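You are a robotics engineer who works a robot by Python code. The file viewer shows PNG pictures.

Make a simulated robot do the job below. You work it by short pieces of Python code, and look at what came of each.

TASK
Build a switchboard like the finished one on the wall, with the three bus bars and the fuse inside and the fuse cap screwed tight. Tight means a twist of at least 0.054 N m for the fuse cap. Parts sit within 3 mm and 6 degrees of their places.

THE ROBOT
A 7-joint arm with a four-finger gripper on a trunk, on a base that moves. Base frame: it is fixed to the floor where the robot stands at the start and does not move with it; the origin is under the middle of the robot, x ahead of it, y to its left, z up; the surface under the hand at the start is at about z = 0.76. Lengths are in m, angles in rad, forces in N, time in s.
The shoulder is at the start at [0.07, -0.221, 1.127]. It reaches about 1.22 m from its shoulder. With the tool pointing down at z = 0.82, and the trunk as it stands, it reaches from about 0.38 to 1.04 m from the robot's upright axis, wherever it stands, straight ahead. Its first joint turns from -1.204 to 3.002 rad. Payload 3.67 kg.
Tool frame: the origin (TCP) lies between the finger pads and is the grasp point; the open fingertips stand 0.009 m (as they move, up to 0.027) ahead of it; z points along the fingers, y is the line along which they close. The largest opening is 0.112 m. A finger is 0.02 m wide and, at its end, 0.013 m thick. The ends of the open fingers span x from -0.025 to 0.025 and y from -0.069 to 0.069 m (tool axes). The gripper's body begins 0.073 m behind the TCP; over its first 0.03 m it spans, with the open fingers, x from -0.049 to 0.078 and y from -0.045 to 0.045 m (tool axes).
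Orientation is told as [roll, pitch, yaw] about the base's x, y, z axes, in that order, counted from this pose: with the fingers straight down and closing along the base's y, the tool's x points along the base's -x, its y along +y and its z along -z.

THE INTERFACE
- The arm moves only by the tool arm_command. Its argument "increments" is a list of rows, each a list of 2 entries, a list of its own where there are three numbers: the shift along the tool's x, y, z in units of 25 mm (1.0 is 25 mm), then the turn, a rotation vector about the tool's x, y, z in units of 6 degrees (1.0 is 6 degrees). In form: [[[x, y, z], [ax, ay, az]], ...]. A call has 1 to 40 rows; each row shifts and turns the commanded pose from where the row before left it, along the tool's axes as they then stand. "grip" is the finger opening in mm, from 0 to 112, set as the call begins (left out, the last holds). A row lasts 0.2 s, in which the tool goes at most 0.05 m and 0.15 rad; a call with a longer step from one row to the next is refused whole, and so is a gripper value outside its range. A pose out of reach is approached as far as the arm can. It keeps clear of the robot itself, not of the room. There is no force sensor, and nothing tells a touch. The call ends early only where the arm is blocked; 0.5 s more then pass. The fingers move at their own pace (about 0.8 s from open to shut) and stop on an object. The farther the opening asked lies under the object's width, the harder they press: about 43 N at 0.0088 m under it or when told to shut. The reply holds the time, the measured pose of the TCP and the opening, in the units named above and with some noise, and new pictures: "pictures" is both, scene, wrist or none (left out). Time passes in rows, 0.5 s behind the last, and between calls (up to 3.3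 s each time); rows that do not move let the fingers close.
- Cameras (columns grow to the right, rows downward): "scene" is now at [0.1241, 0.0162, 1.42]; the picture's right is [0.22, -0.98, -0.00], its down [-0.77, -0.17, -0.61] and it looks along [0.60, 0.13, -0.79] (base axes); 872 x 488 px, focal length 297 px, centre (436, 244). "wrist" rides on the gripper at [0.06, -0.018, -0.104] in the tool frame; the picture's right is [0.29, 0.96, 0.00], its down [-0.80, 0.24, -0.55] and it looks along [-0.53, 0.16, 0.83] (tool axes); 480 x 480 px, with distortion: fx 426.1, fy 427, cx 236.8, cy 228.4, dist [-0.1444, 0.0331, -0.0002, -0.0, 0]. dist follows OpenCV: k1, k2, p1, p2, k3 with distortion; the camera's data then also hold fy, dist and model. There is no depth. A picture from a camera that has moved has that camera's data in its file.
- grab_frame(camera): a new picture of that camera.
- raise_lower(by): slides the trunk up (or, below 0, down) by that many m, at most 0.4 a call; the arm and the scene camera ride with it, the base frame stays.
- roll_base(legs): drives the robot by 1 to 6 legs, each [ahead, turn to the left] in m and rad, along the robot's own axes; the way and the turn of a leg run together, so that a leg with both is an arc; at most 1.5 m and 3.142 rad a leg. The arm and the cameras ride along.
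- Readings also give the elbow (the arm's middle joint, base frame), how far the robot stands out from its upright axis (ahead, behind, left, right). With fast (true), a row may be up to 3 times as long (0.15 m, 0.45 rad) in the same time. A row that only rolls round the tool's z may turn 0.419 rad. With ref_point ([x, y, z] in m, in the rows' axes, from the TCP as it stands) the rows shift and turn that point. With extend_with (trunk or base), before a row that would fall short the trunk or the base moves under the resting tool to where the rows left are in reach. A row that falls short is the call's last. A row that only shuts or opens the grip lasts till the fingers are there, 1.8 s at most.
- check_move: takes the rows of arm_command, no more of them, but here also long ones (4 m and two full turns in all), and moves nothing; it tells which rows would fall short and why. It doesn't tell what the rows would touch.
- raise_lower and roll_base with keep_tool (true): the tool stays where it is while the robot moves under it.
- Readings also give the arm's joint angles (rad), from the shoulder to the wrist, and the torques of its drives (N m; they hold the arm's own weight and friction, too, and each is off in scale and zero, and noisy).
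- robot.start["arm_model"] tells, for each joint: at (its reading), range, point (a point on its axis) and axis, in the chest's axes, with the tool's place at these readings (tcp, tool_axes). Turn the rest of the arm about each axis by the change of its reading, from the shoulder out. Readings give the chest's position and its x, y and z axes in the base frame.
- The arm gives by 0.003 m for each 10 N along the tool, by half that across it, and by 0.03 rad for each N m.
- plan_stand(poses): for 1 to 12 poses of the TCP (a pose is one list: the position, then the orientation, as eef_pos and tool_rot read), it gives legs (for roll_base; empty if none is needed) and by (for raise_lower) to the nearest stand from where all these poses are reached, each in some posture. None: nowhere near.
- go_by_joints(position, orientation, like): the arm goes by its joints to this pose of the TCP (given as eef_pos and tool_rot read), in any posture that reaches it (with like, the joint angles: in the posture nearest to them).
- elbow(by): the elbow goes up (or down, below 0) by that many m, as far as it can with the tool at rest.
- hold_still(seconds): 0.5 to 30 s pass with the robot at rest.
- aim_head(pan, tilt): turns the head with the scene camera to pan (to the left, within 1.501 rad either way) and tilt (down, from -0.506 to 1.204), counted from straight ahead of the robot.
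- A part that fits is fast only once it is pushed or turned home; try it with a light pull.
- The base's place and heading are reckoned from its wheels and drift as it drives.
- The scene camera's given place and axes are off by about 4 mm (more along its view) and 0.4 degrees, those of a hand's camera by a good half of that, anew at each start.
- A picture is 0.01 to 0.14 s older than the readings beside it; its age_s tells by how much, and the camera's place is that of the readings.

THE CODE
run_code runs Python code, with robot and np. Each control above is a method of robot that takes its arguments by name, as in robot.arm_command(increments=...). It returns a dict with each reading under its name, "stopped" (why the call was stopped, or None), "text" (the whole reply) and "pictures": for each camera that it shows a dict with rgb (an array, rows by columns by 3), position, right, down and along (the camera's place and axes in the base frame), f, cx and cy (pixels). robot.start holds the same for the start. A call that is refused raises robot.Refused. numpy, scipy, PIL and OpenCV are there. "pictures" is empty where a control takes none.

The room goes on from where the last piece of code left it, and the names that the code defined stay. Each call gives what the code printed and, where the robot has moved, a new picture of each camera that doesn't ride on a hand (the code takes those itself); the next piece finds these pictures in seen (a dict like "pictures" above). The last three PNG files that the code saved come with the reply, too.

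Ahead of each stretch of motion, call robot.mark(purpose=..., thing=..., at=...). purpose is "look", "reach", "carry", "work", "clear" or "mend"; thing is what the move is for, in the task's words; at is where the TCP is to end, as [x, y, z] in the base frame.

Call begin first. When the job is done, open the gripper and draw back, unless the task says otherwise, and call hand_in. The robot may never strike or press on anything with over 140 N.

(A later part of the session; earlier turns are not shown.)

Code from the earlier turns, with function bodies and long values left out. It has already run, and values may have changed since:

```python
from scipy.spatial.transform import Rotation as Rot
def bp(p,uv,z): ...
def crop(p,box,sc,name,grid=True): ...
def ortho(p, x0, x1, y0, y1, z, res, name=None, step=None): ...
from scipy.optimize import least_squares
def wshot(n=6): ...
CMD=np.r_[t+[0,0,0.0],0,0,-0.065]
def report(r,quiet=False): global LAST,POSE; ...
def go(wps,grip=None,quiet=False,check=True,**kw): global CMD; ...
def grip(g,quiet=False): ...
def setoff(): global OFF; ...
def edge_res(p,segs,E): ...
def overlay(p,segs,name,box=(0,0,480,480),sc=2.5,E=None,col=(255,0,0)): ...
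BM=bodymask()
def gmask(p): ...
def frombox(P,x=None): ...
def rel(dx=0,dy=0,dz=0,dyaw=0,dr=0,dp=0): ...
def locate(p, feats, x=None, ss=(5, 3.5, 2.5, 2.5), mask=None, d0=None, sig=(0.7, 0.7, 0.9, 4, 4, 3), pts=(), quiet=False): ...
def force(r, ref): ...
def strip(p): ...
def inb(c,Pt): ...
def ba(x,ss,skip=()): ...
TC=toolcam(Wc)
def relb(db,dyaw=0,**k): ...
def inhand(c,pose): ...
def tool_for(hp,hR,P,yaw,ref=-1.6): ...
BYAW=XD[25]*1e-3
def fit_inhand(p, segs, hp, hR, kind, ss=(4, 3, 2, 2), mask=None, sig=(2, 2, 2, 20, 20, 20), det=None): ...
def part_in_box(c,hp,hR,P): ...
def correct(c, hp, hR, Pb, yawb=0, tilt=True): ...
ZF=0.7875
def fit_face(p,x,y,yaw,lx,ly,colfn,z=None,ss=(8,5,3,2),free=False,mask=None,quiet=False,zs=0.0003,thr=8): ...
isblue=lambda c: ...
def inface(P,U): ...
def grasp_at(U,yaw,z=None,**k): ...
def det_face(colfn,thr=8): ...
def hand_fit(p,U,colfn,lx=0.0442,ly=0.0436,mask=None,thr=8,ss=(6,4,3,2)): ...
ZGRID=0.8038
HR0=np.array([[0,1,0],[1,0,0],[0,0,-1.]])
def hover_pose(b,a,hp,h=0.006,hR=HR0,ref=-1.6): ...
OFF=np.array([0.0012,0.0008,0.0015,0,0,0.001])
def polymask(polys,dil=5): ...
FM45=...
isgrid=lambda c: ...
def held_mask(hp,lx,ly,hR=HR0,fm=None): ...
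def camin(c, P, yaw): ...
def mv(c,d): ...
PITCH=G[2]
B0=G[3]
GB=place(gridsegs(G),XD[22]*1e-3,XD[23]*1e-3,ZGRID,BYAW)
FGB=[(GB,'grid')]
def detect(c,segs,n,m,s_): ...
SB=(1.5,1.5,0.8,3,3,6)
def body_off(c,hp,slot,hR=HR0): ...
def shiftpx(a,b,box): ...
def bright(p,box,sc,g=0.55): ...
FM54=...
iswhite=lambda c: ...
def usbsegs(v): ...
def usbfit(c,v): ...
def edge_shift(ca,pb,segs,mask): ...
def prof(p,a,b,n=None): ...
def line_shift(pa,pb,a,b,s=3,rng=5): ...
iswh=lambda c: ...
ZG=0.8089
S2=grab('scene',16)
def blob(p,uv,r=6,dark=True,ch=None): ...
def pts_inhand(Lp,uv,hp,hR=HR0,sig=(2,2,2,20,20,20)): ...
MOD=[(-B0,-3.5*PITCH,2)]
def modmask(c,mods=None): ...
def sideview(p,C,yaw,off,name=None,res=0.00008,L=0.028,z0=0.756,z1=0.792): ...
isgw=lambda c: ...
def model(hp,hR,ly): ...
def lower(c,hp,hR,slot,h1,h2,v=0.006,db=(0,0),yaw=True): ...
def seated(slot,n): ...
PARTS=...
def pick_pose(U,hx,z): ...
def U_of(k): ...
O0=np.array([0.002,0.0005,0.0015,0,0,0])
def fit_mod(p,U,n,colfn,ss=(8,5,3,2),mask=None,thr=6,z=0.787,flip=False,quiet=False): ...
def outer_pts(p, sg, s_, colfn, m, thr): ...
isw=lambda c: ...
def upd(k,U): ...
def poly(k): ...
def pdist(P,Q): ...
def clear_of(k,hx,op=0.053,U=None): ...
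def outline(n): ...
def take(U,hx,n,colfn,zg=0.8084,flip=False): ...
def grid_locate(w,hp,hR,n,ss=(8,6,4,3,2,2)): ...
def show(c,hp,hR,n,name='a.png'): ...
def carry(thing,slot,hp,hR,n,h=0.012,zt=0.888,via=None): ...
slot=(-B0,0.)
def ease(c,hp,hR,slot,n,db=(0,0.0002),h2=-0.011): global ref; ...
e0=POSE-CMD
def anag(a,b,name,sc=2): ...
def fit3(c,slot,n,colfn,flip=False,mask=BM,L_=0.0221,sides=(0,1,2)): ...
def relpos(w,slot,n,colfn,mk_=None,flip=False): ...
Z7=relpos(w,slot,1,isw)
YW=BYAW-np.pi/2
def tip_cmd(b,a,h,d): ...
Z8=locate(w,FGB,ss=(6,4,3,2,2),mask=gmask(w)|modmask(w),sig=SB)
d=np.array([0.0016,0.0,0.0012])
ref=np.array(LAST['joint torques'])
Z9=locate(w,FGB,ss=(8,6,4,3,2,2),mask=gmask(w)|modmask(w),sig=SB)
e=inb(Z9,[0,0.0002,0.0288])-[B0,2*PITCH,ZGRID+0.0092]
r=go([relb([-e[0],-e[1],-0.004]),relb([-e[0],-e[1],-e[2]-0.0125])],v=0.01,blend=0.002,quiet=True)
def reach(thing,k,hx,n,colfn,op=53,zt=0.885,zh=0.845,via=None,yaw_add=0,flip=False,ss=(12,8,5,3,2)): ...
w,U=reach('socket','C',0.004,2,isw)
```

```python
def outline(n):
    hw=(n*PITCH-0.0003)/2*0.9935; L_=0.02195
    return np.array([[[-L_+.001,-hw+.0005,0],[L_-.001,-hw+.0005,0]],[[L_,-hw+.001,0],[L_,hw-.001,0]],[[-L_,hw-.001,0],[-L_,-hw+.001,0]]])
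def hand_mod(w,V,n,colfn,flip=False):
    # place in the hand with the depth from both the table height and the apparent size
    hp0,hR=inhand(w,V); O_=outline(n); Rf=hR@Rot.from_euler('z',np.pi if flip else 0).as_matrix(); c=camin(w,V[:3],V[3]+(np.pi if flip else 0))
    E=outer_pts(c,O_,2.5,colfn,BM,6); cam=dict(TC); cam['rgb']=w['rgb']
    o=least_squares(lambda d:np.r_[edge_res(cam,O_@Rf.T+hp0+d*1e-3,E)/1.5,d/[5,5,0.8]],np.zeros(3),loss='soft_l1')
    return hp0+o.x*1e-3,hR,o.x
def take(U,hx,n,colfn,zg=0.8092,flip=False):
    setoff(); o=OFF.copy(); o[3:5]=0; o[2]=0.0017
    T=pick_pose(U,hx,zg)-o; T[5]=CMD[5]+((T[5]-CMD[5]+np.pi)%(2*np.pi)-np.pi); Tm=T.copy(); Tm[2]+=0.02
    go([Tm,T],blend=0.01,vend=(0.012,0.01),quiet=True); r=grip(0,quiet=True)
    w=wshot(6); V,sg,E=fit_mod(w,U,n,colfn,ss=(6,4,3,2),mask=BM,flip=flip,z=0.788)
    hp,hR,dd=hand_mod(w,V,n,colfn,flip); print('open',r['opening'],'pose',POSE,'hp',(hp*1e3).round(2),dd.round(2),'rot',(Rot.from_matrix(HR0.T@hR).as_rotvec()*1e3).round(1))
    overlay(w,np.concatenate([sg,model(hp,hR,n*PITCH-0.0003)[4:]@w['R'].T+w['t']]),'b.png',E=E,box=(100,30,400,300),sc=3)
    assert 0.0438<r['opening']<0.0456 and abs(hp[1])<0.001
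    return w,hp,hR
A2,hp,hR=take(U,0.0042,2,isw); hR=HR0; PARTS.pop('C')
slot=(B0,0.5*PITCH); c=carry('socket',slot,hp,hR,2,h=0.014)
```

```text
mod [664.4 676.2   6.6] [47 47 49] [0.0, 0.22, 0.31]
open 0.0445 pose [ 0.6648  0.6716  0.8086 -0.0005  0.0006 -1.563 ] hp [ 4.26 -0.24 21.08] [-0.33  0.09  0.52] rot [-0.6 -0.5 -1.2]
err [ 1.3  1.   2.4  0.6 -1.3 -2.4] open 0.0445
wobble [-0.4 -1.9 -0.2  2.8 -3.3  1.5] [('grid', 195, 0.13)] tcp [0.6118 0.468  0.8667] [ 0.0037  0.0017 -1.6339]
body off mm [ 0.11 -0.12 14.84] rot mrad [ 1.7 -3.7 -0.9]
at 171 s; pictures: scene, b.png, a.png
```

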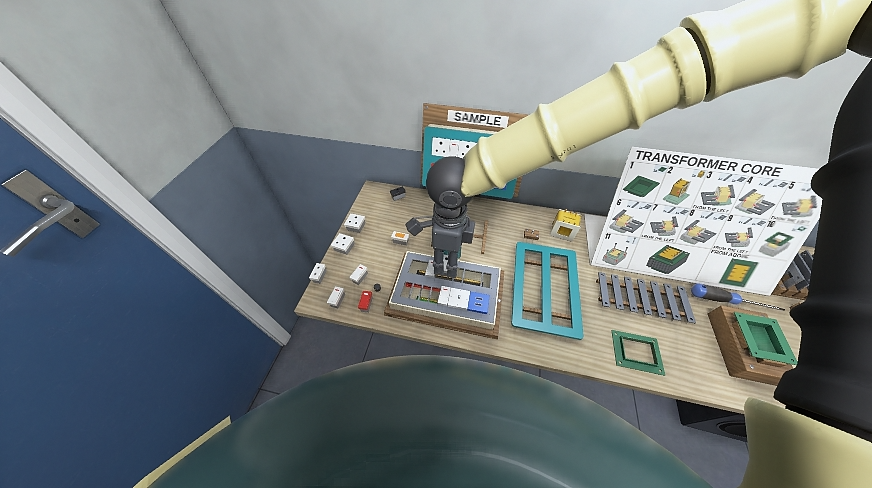

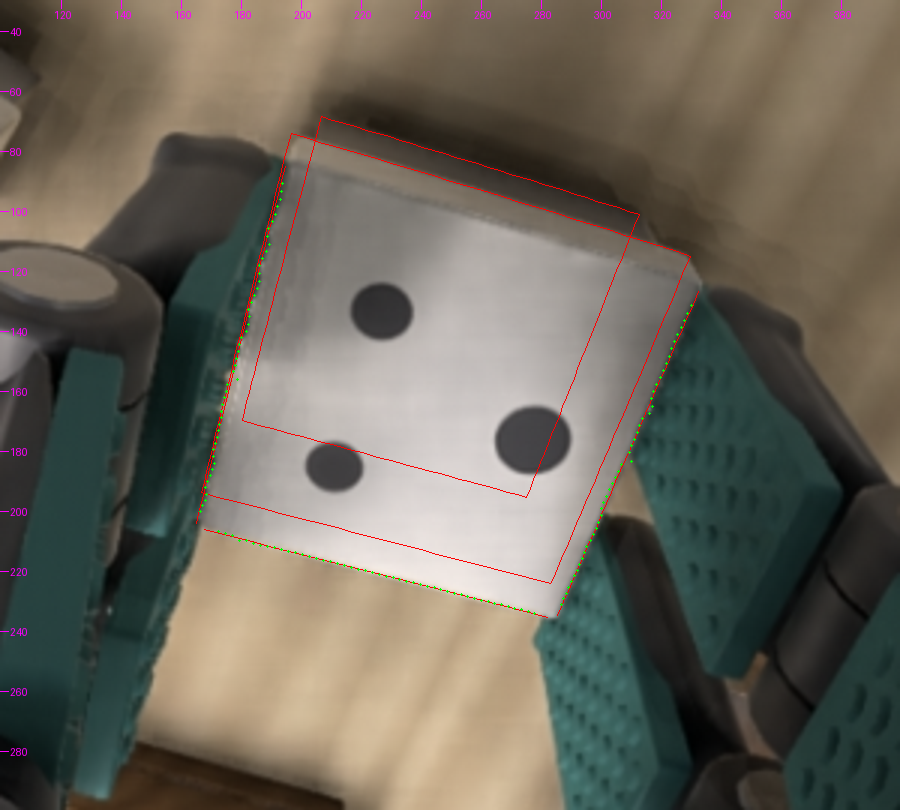

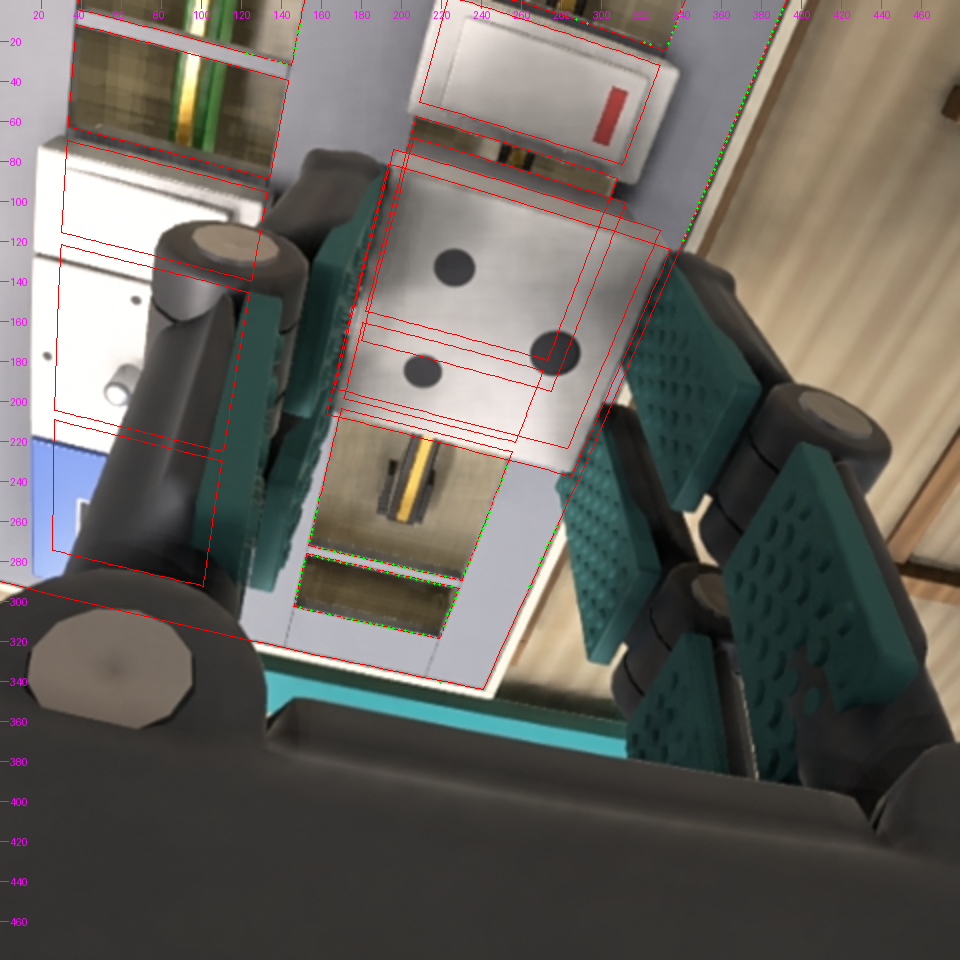

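```python
def push(thing,c,o_,hp,hR,slot,n,past=0.0125,da=0):
    global e0
    robot.mark(purpose='work',thing=thing,at=list(hover_pose(*slot,hp,h=-0.0178,hR=hR)[:3]))
    e0=POSE-CMD; rem=0.0178+o_[2]
    r=go(relb([0,da,-rem-past]),v=0.009,quiet=True); F=force(r,ref); print('derr',((POSE-CMD-e0)*1e3).round(1),'F',F,POSE)
    w=wshot(6); c=grid_locate(w,hp,hR,n,ss=(6,4,3,2,2)); o2,rv=body_off(c,hp,slot,hR=hR); print('tips',round((inb(c,[0,0,0.0288])[2]-ZGRID)*1e3,2)); show(c,hp,hR,n); return c,F
c,o_,F=ease(c,hp,hR,slot,2,db=(0,-0.0001))
if F[2]<5 and o_[2]<-0.009: c,F=push('socket',c,o_,hp,hR,slot,2); A3=c
```

```text
derr [ 1.2 -0.9 -0.  -2.2  1.7 -0.4] F [ 2.13  1.42 -0.05 -0.33  0.38 -0.03]
wobble [-1.6 -0.7 -0.8  0.1 -3.6  2.5] [('grid', 289, 0.14)] tcp [0.6118 0.4677 0.8402] [ 0.002   0.0008 -1.6333]
body off mm [ -0.03  -0.45 -11.66] rot mrad [ 0.8 -2.  -0.3]
derr [ 0.3  0.5 12.   1.2 -0.8  1.8] F [ 0.49 -4.94 38.1  -0.    0.02 -0.03] [ 0.6129  0.469   0.8344 -0.0004 -0.0003 -1.634 ]
wobble [-2.5 -1.1  0.7  1.  -4.9  1.8] [('grid', 278, 0.12)] tcp [0.6115 0.4681 0.8351] [ 0.0044  0.001  -1.6322]
body off mm [ -0.25  -0.05 -16.8 ] rot mrad [ 1.  -4.4  0.8]
tips 2.48
at 173 s; pictures: scene, a.png
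```

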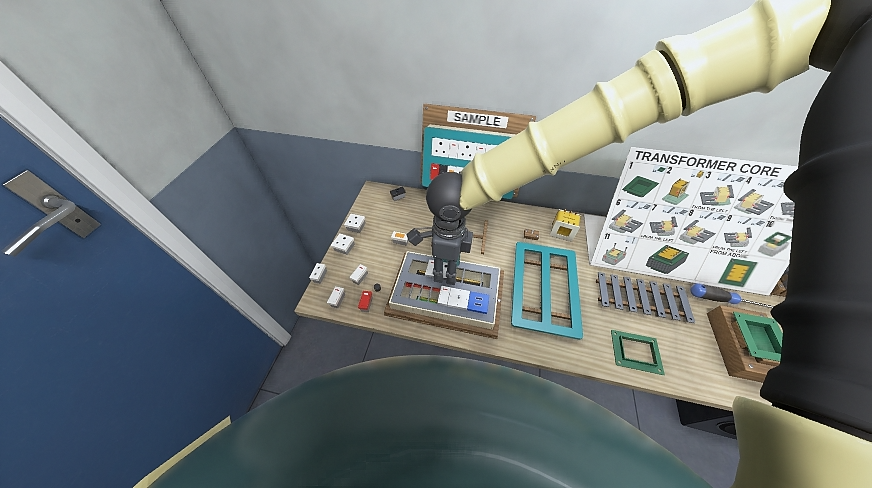

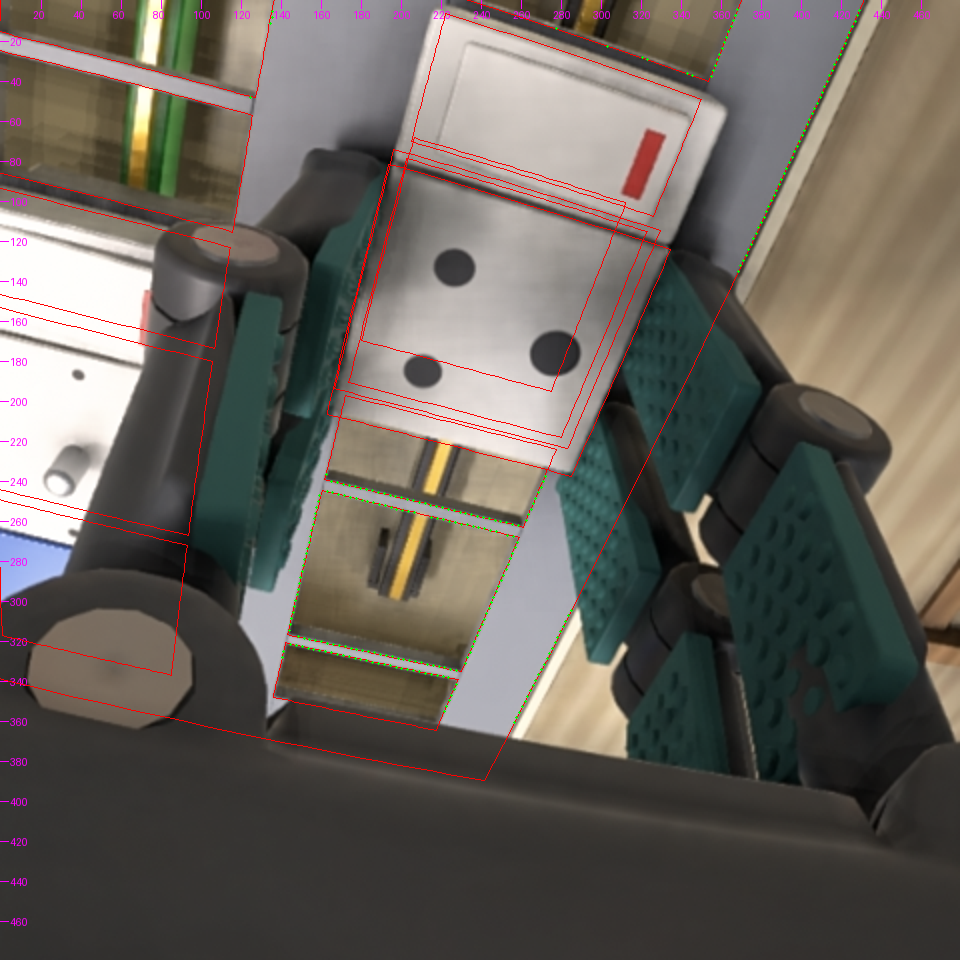

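```python
def trypull(c,hp,hR,n,extra=0.0014):
    dz=(POSE-CMD)[2]-0.0018+extra
    r=go(rel(dz=dz),v=0.009,quiet=True); print('err',((POSE-CMD)*1e3).round(1),'F',force(r,ref),POSE)
    w=wshot(6); m=held_mask(hp,0.045,n*PITCH,hR=hR)|modmask(c); s=edge_shift(c,w,GB,m); print(s); anag(c,w,'b.png',2); return w,np.median(np.abs(list(s.values())))
A4,s=trypull(c,hp,hR,2); print(s)
```

```text
err [ 2.8  0.6  0.5 -1.  -0.7 -1.1] F [ 1.13  1.97 -3.76 -0.36  0.12  0.  ] [ 0.613   0.4689  0.8345 -0.001  -0.0007 -1.6341]
{1: -0.05, 5: 0.1, 6: -0.01, 17: -0.0, 18: -0.06, 20: 0.03, 21: -0.1, 22: -0.14, 23: 0.04, 24: 0.1, 25: -0.08}
0.06
at 174 s; pictures: scene, b.png
```

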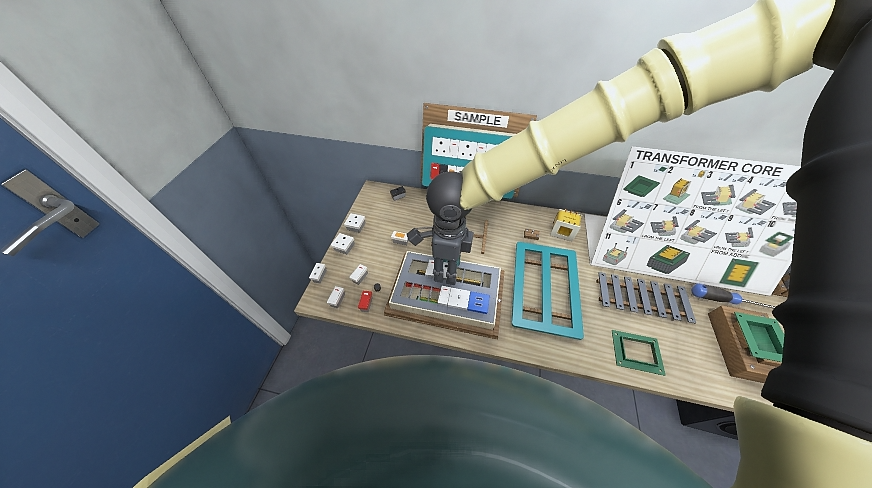

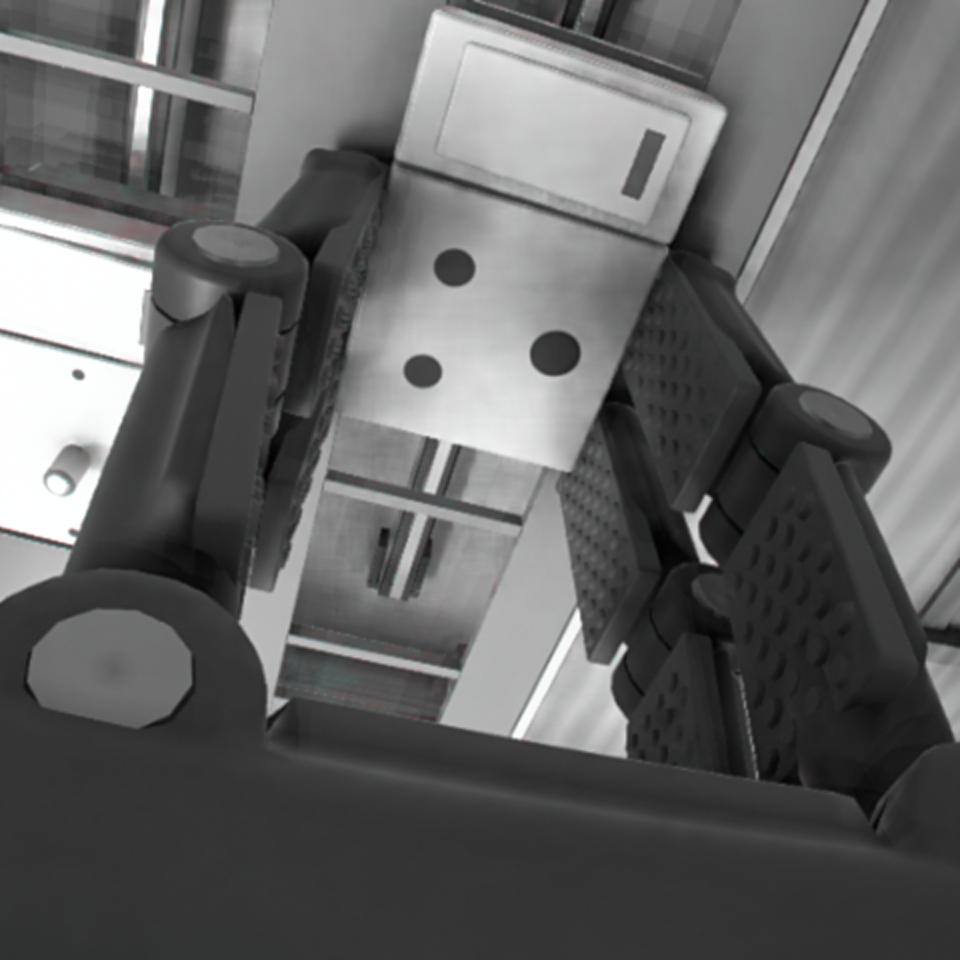

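```python
def release(thing,slot,n,prev=None):
    MOD.append((slot[0],slot[1],n))
    robot.mark(purpose='clear',thing=thing,at=list(POSE[:3]+[0,0,0.04]))
    z0=POSE[2]; r=grip(52,quiet=True); w=wshot(4)
    if prev is not None:
        ca=locate(prev,FGB,ss=(6,4,3,2),mask=FM45|modmask(prev),sig=SB,quiet=True); cb=locate(w,FGB,ss=(6,4,3,2),mask=FM54|gmask(w)|modmask(w),sig=SB,quiet=True)
        print('hand sprang by',((cb['t']-ca['t'])*1e3).round(2),'reading',round((POSE[2]-z0)*1e3,1))
    return w
A5=release('socket',slot,2,A4)
w,U=reach('switch','s3',0.0148,1,isw); A6=w
ortho(w,0.47,0.64,0.60,0.77,ZF,0.0002,'b.png')
```

```text
hand sprang by [ 0.21 -0.38  1.01] reading 1.4
err [ 1.9  0.   2.7 -0.3  5.2 -3.4] [2.042, -0.234, 1.147, 1.937, 1.881, 0.935, 0.387]
mod [ 519.   722.4 -103.4] [41 19 20] [0.03, -0.27, -0.47]
clearances {(1, 's2'): 7.8}
at 177 s; pictures: scene, a.png, b.png
```

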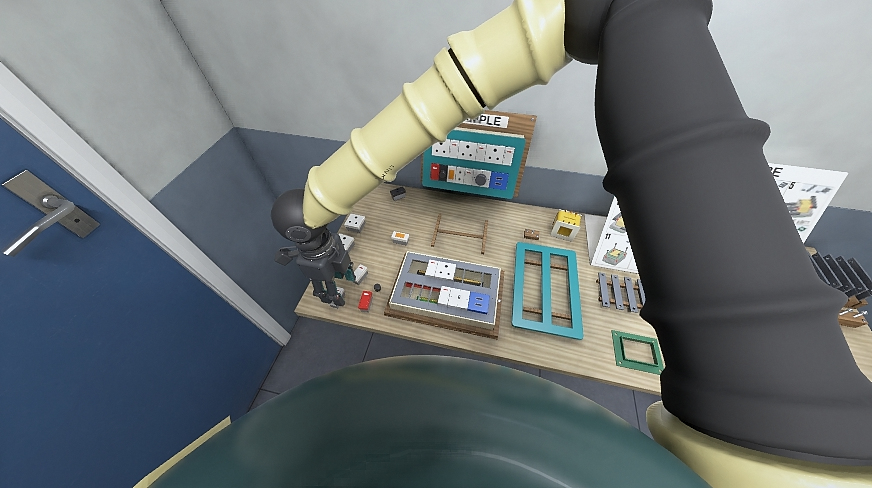

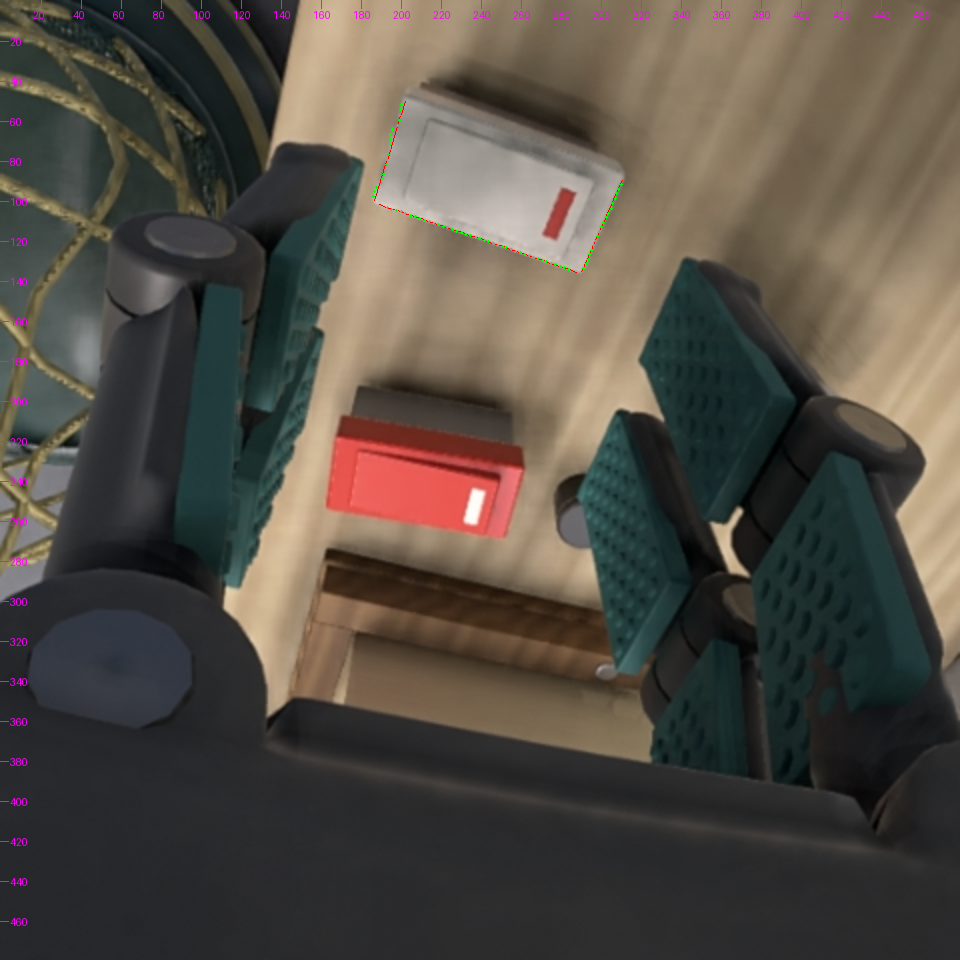

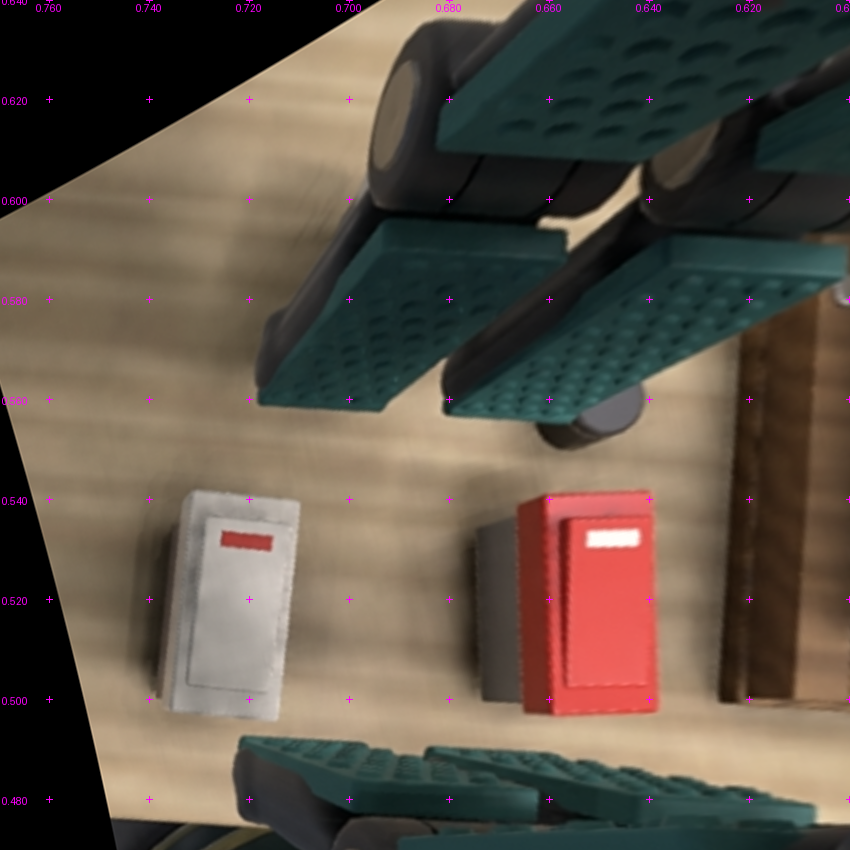

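```python
isred=lambda c:c[0]>1.7*c[1] and c[0]>90
Ured,_,_=fit_mod(A6,[0.5195,0.6495,0,0.03],1,isred); upd('red',Ured)
A7,hp,hR=take(U,0.0153,1,isw); hR=HR0; PARTS.pop('s3')
slot=(B0,-PITCH); c=carry('switch',slot,hp,hR,1,h=0.012)
```

```text
mod [519.1 649.1  33. ] [34 13 13] [0.02, -1.58, -0.24]
mod [ 519.   723.7 -105. ] [50 23 23] [0.02, -0.64, -0.39]
open 0.0444 pose [ 0.5173  0.7085  0.8105 -0.0026  0.0028 -1.6698] hp [15.68  0.01 21.39] [ 0.51 -0.18 -1.14] rot [-2.8 -2.6 -6. ]
err [ 1.   0.7  1.6  2.6  4.5 -5.2] open 0.0444
wobble [ 1.1 -1.2  0.7 -0.   3.   3.4] [('grid', 179, 0.11)] tcp [0.6087 0.4228 0.865 ] [-0.0004  0.0042 -1.6347]
body off mm [-0.15 -0.18 12.92] rot mrad [ 4.2  0.4 -1.7]
at 182 s; pictures: scene, b.png, a.png
```

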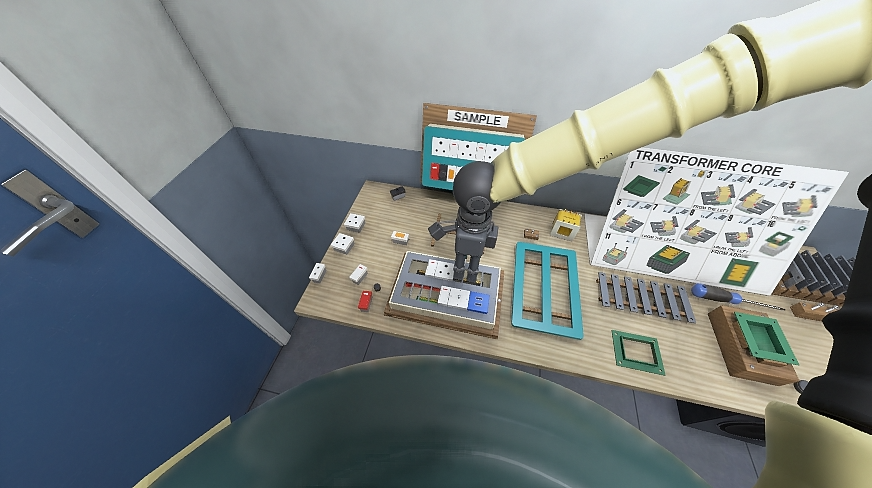

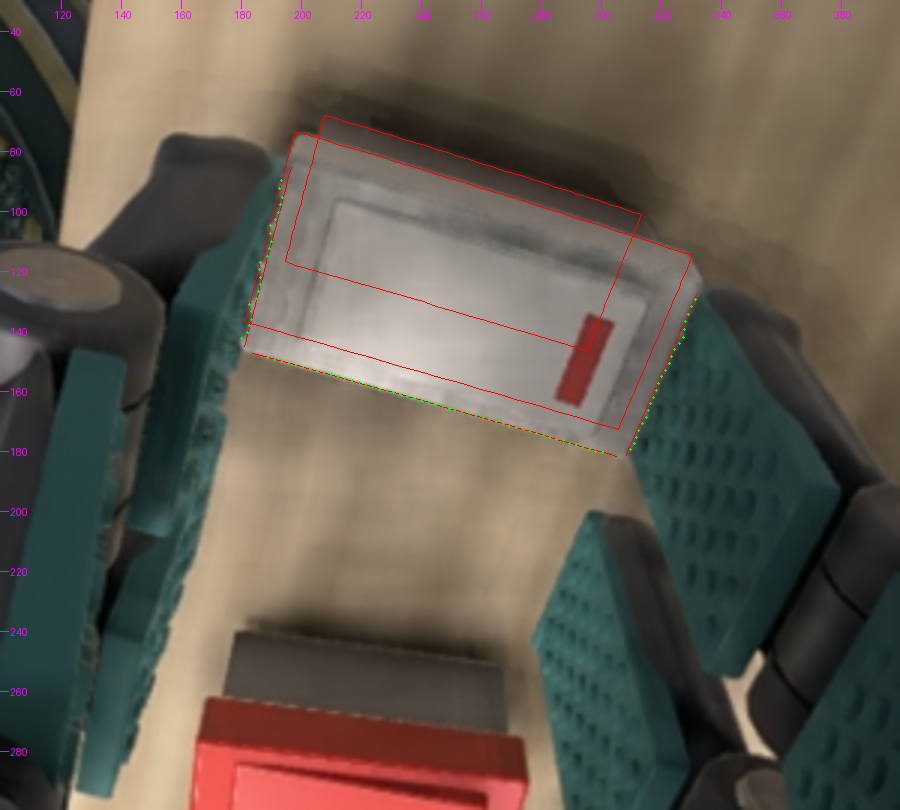

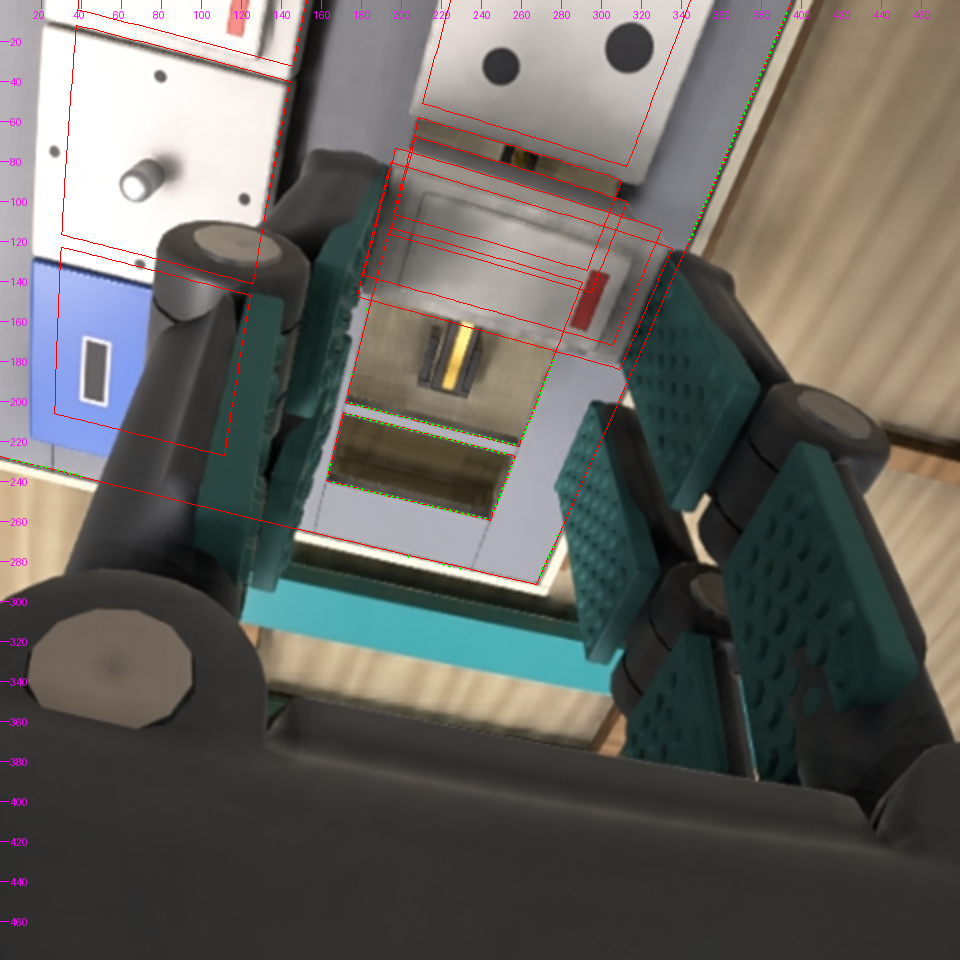

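```python
c,o_,F=ease(c,hp,hR,slot,1,db=(0,-0.0001))
if F[2]<5 and o_[2]<-0.009:
    c,F=push('switch',c,o_,hp,hR,slot,1); A8=c
    A9,s=trypull(c,hp,hR,1); print(s)
```

```text
derr [ 0.4 -0.3  0.2  0.5 -0.1 -1.1] F [ 0.56  1.02  0.62 -0.16  0.06  0.04]
wobble [ 0.2  0.1 -0.6 -3.4  2.2  3.4] [('grid', 210, 0.11)] tcp [0.6085 0.4231 0.8401] [ 0.0011  0.0008 -1.6359]
body off mm [ -0.28  -0.03 -12.04] rot mrad [ 0.8 -1.1 -2.9]
derr [ 0.3  0.  12.6  0.5 10.8  1.2] F [ 0.99 -8.5  37.65  0.25  0.36  0.04] [ 0.6091  0.4238  0.8351  0.0035  0.0152 -1.6381]
wobble [-0.2 -0.4 -0.4 -2.3  1.3  0.8] [('grid', 218, 0.1)] tcp [0.6086 0.4229 0.8347] [ 0.0023  0.0128 -1.6372]
body off mm [ -0.08   0.32 -17.31] rot mrad [12.8 -2.4 -4.3]
tips 2.08
err [ 1.6  0.   0.3  2.7 12.5 -1.7] F [ 1.27  1.41 -2.45 -0.16 -0.13 -0.17] [ 0.6089  0.4234  0.835   0.0027  0.0125 -1.6347]
{1: 0.24, 21: -0.34, 22: -0.17, 23: 0.32, 24: 0.17, 25: -0.4, 26: -0.29, 27: 0.26}
0.275
at 185 s; pictures: scene, a.png, b.png
```

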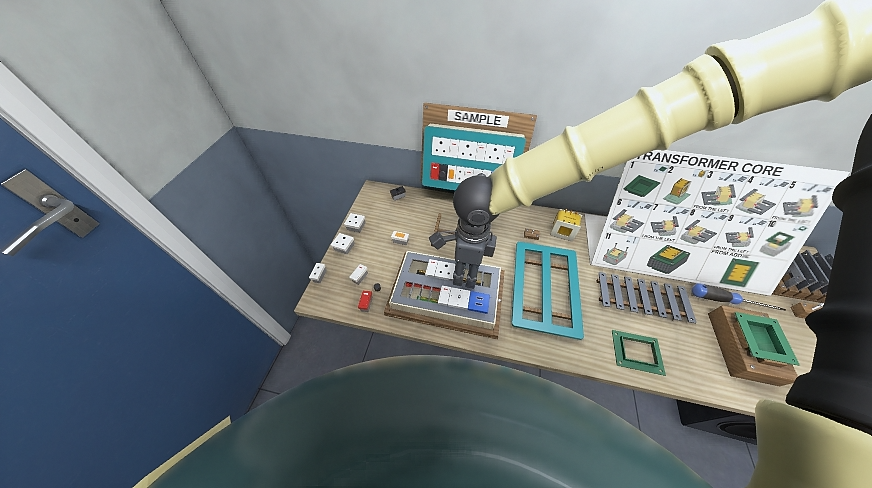

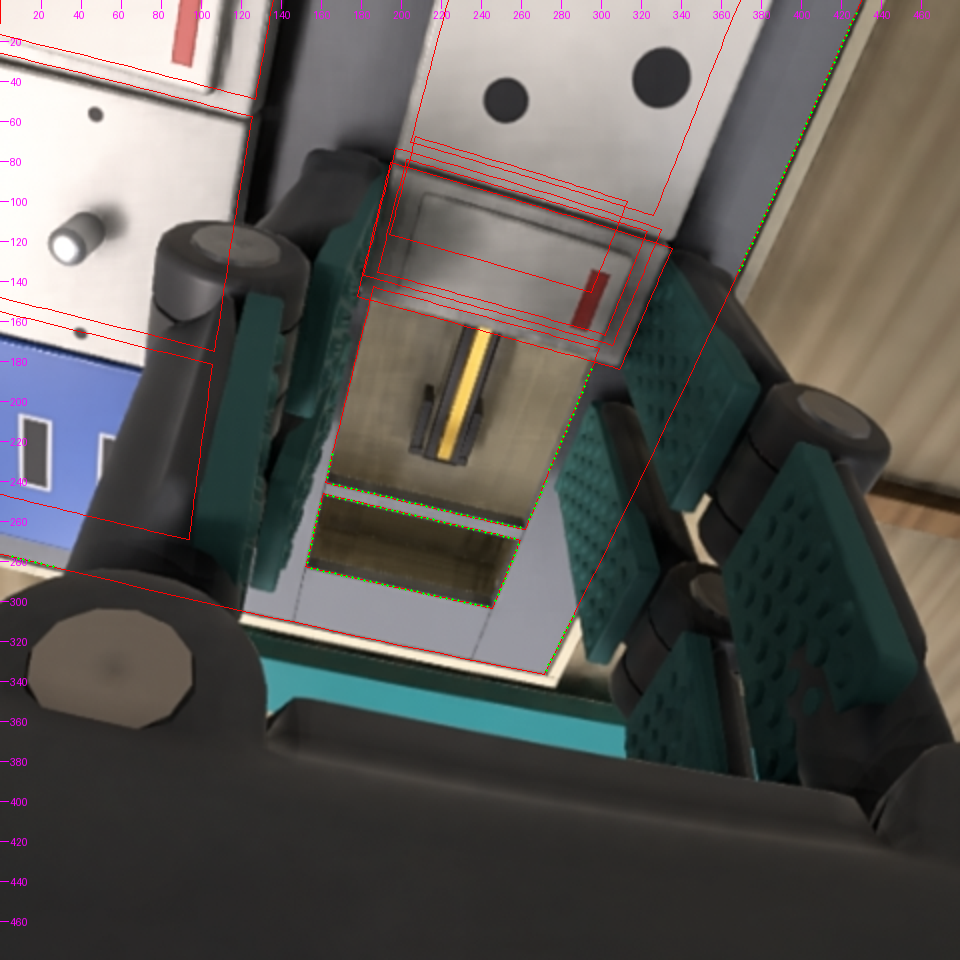

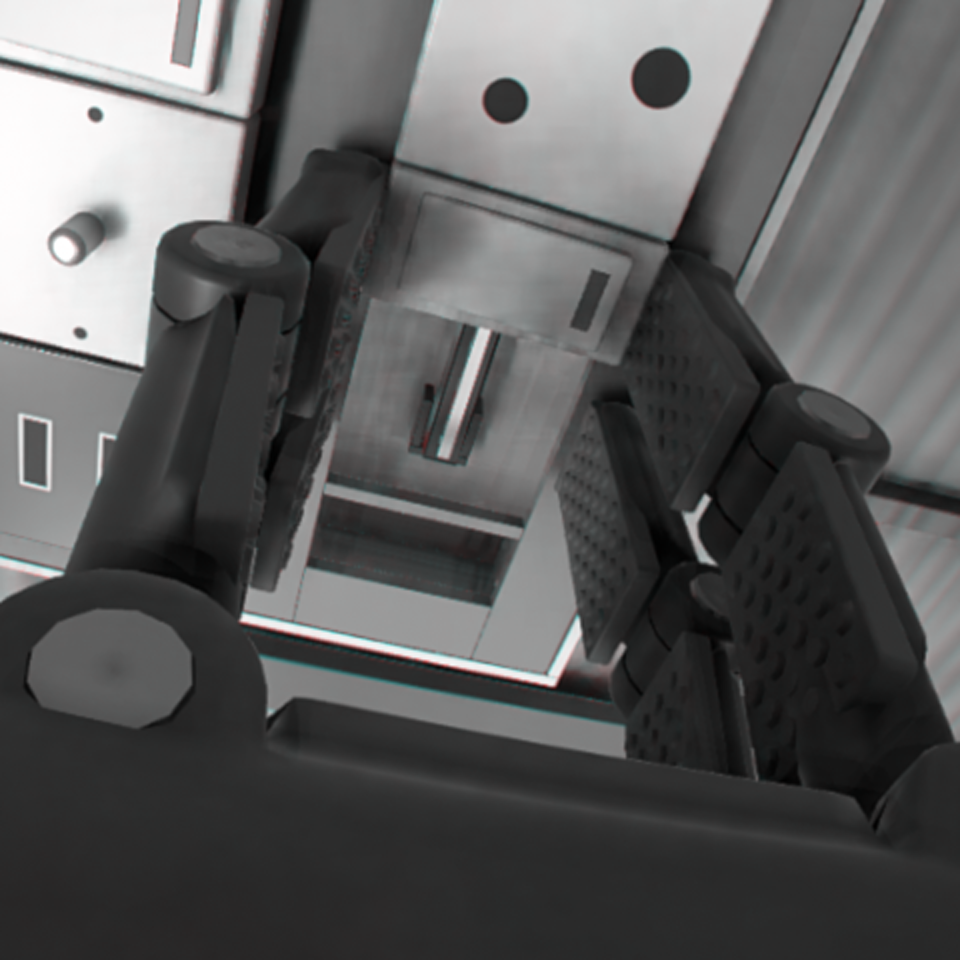

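```python
fl=bp(S2,[(291,341),(262,388),(243,415)],0.0); print(fl)
assert fl[:,1].min()>1.0
A10=release('switch',slot,1,A9)
w,U=reach('two-pin socket','two',-0.0148,1,isw); B1=w
```

```text
[[0.623  1.2093 0.    ]
 [0.4042 1.2421 0.    ]
 [0.2936 1.2684 0.    ]]
hand sprang by [ 0.25 -0.29  0.83] reading 0.7
err [1.3 0.5 2.2 0.5 0.1 2.3] [1.916, -0.347, 1.206, 1.614, 1.913, 1.098, 0.204]
mod [576.2 792.8 -30.9] [38 17 17] [0.0, -0.07, -0.25]
clearances {}
at 190 s; pictures: scene, a.png
```

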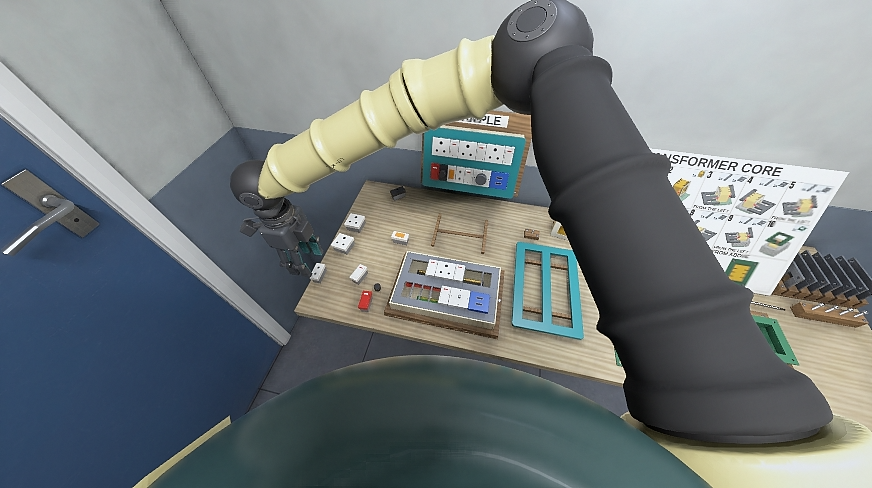

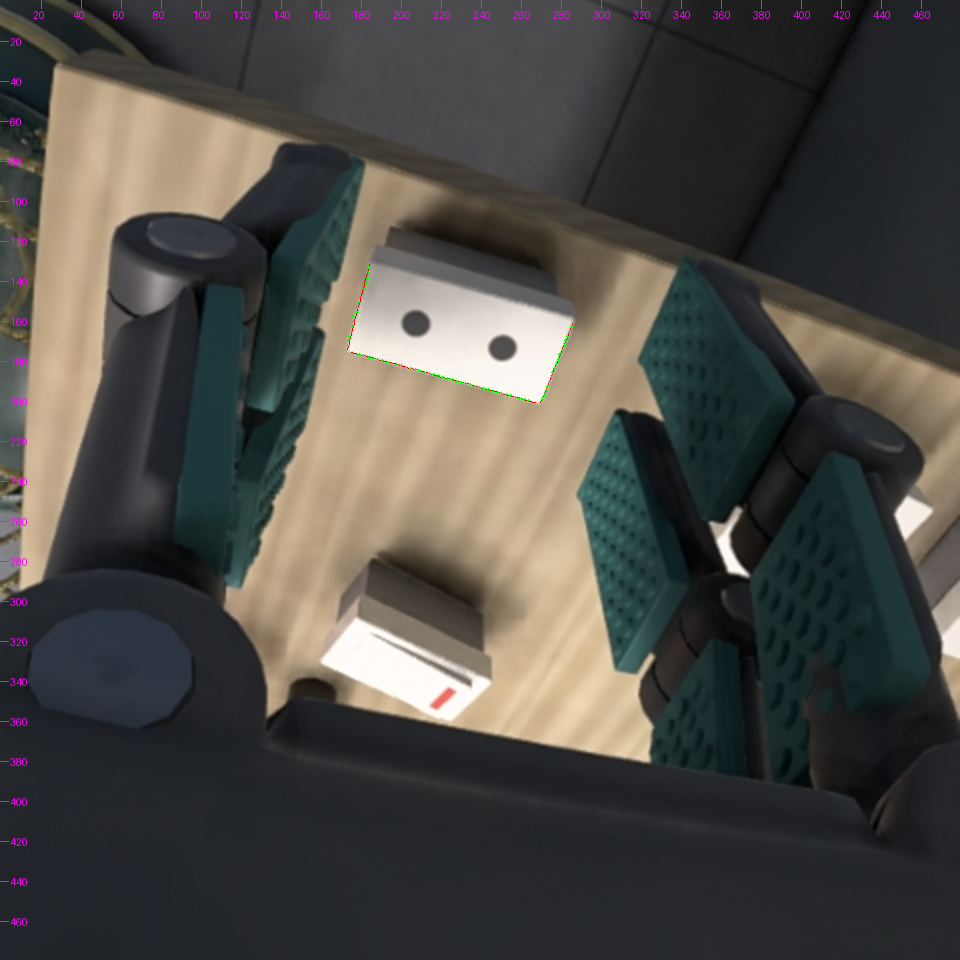

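```python
B2,hp,hR=take(U,-0.0153,1,isw); hR=HR0; PARTS.pop('two')
slot=(-B0,PITCH); c=carry('two-pin socket',slot,hp,hR,1,h=0.014)
```

```text
mod [577.3 793.9 -36.5] [46 19 20] [0.02, 0.81, 0.99]
open 0.0446 pose [ 0.5781  0.808   0.8074  0.0003 -0.0028 -1.6073] hp [-15.01  -0.13  20.73] [-0.91  0.22  1.32] rot [ 2.8  0.3 -0. ]
err [ 1.4  0.5  0.7 -3.7 -1.9  0.6] open 0.0446
wobble [-0.6 -0.3 -0.1 -1.  -4.2 -3.5] [('grid', 257, 0.12)] tcp [0.5479 0.5029 0.8647] [ 0.0005 -0.0026 -1.6359]
body off mm [ 0.06 -0.04 13.2 ] rot mrad [-2.6 -0.5 -2.9]
at 195 s; pictures: scene, b.png, a.png
```

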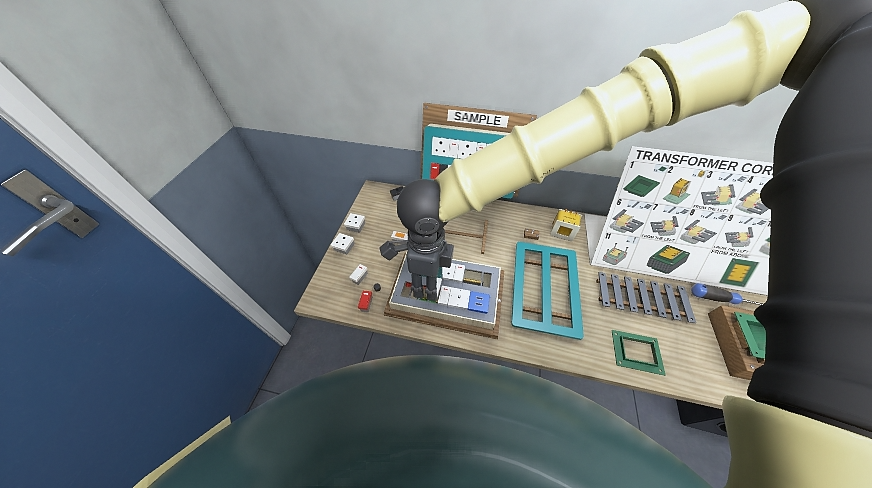

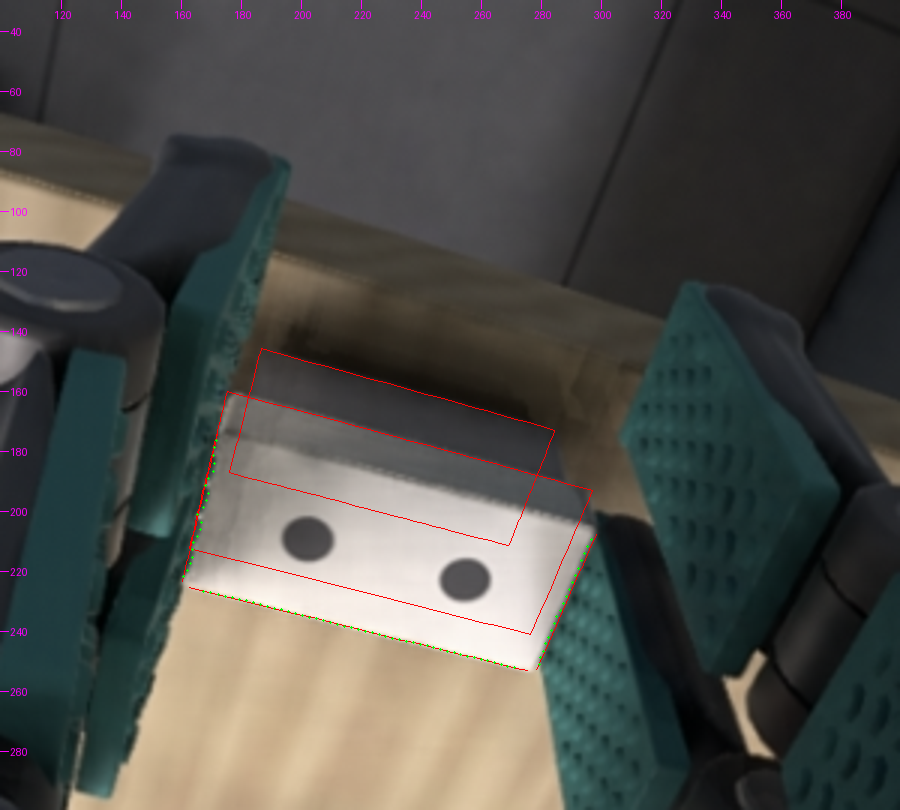

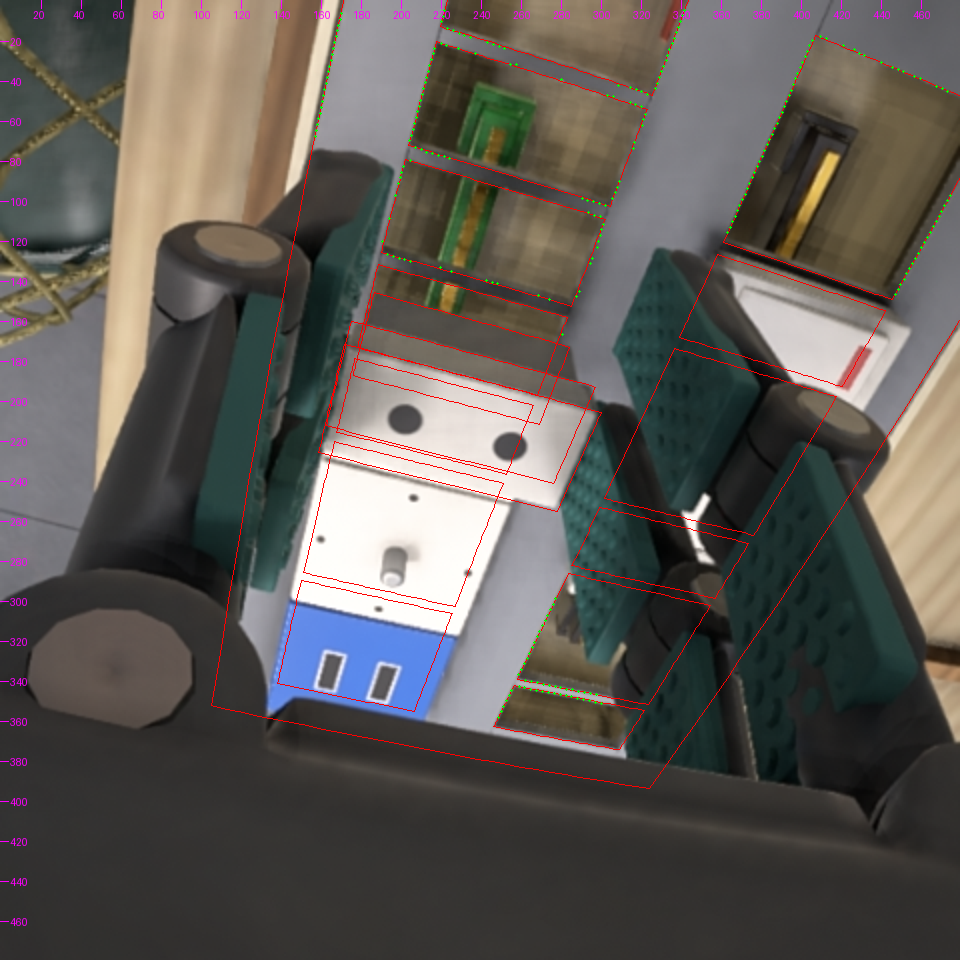

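```python
c,o_,F=ease(c,hp,hR,slot,1,db=(0,0.0002))
if F[2]<5 and o_[2]<-0.009:
    c,F=push('two-pin socket',c,o_,hp,hR,slot,1); B3=c
    B4,s=trypull(c,hp,hR,1); print(s)
```

```text
derr [ 1.1  0.   1.2 -0.1  0.6 -0.6] F [ 0.72  0.32  0.27 -0.05  0.22 -0.08]
wobble [-1.6  0.1 -1.1 -2.4 -3.5 -1.6] [('grid', 167, 0.26)] tcp [0.5478 0.5032 0.8407] [-0.0001 -0.0035 -1.6345]
body off mm [ -0.06   0.22 -10.8 ] rot mrad [-3.5  0.1 -1.5]
derr [ 0.3  0.1 10.6  5.6 -9.5  0.6] F [ 0.89 -3.68 36.73  0.13  0.19 -0.01] [ 0.5489  0.5037  0.8329  0.0018 -0.0108 -1.6323]
wobble [-2.2 -0.   0.7 -2.8 -4.3 -1.9] [('grid', 179, 0.26)] tcp [0.5477 0.503  0.8336] [ 0.0063 -0.0134 -1.6343]
body off mm [  0.09  -0.41 -17.73] rot mrad [-13.4  -6.3  -1.3]
tips 1.0
err [  2.8   1.9   1.7  -2.1 -10.   -0.4] F [ 0.34  1.29  1.87 -0.2   0.09 -0.05] [ 0.5489  0.505   0.8342 -0.0021 -0.01   -1.6334]
{7: 0.17, 23: -0.09, 29: -0.22, 30: -0.2, 31: 0.05, 32: -0.01, 34: -0.14, 35: -0.01, 36: 0.18, 37: -0.09}
0.115
at 198 s; pictures: scene, a.png, b.png
```

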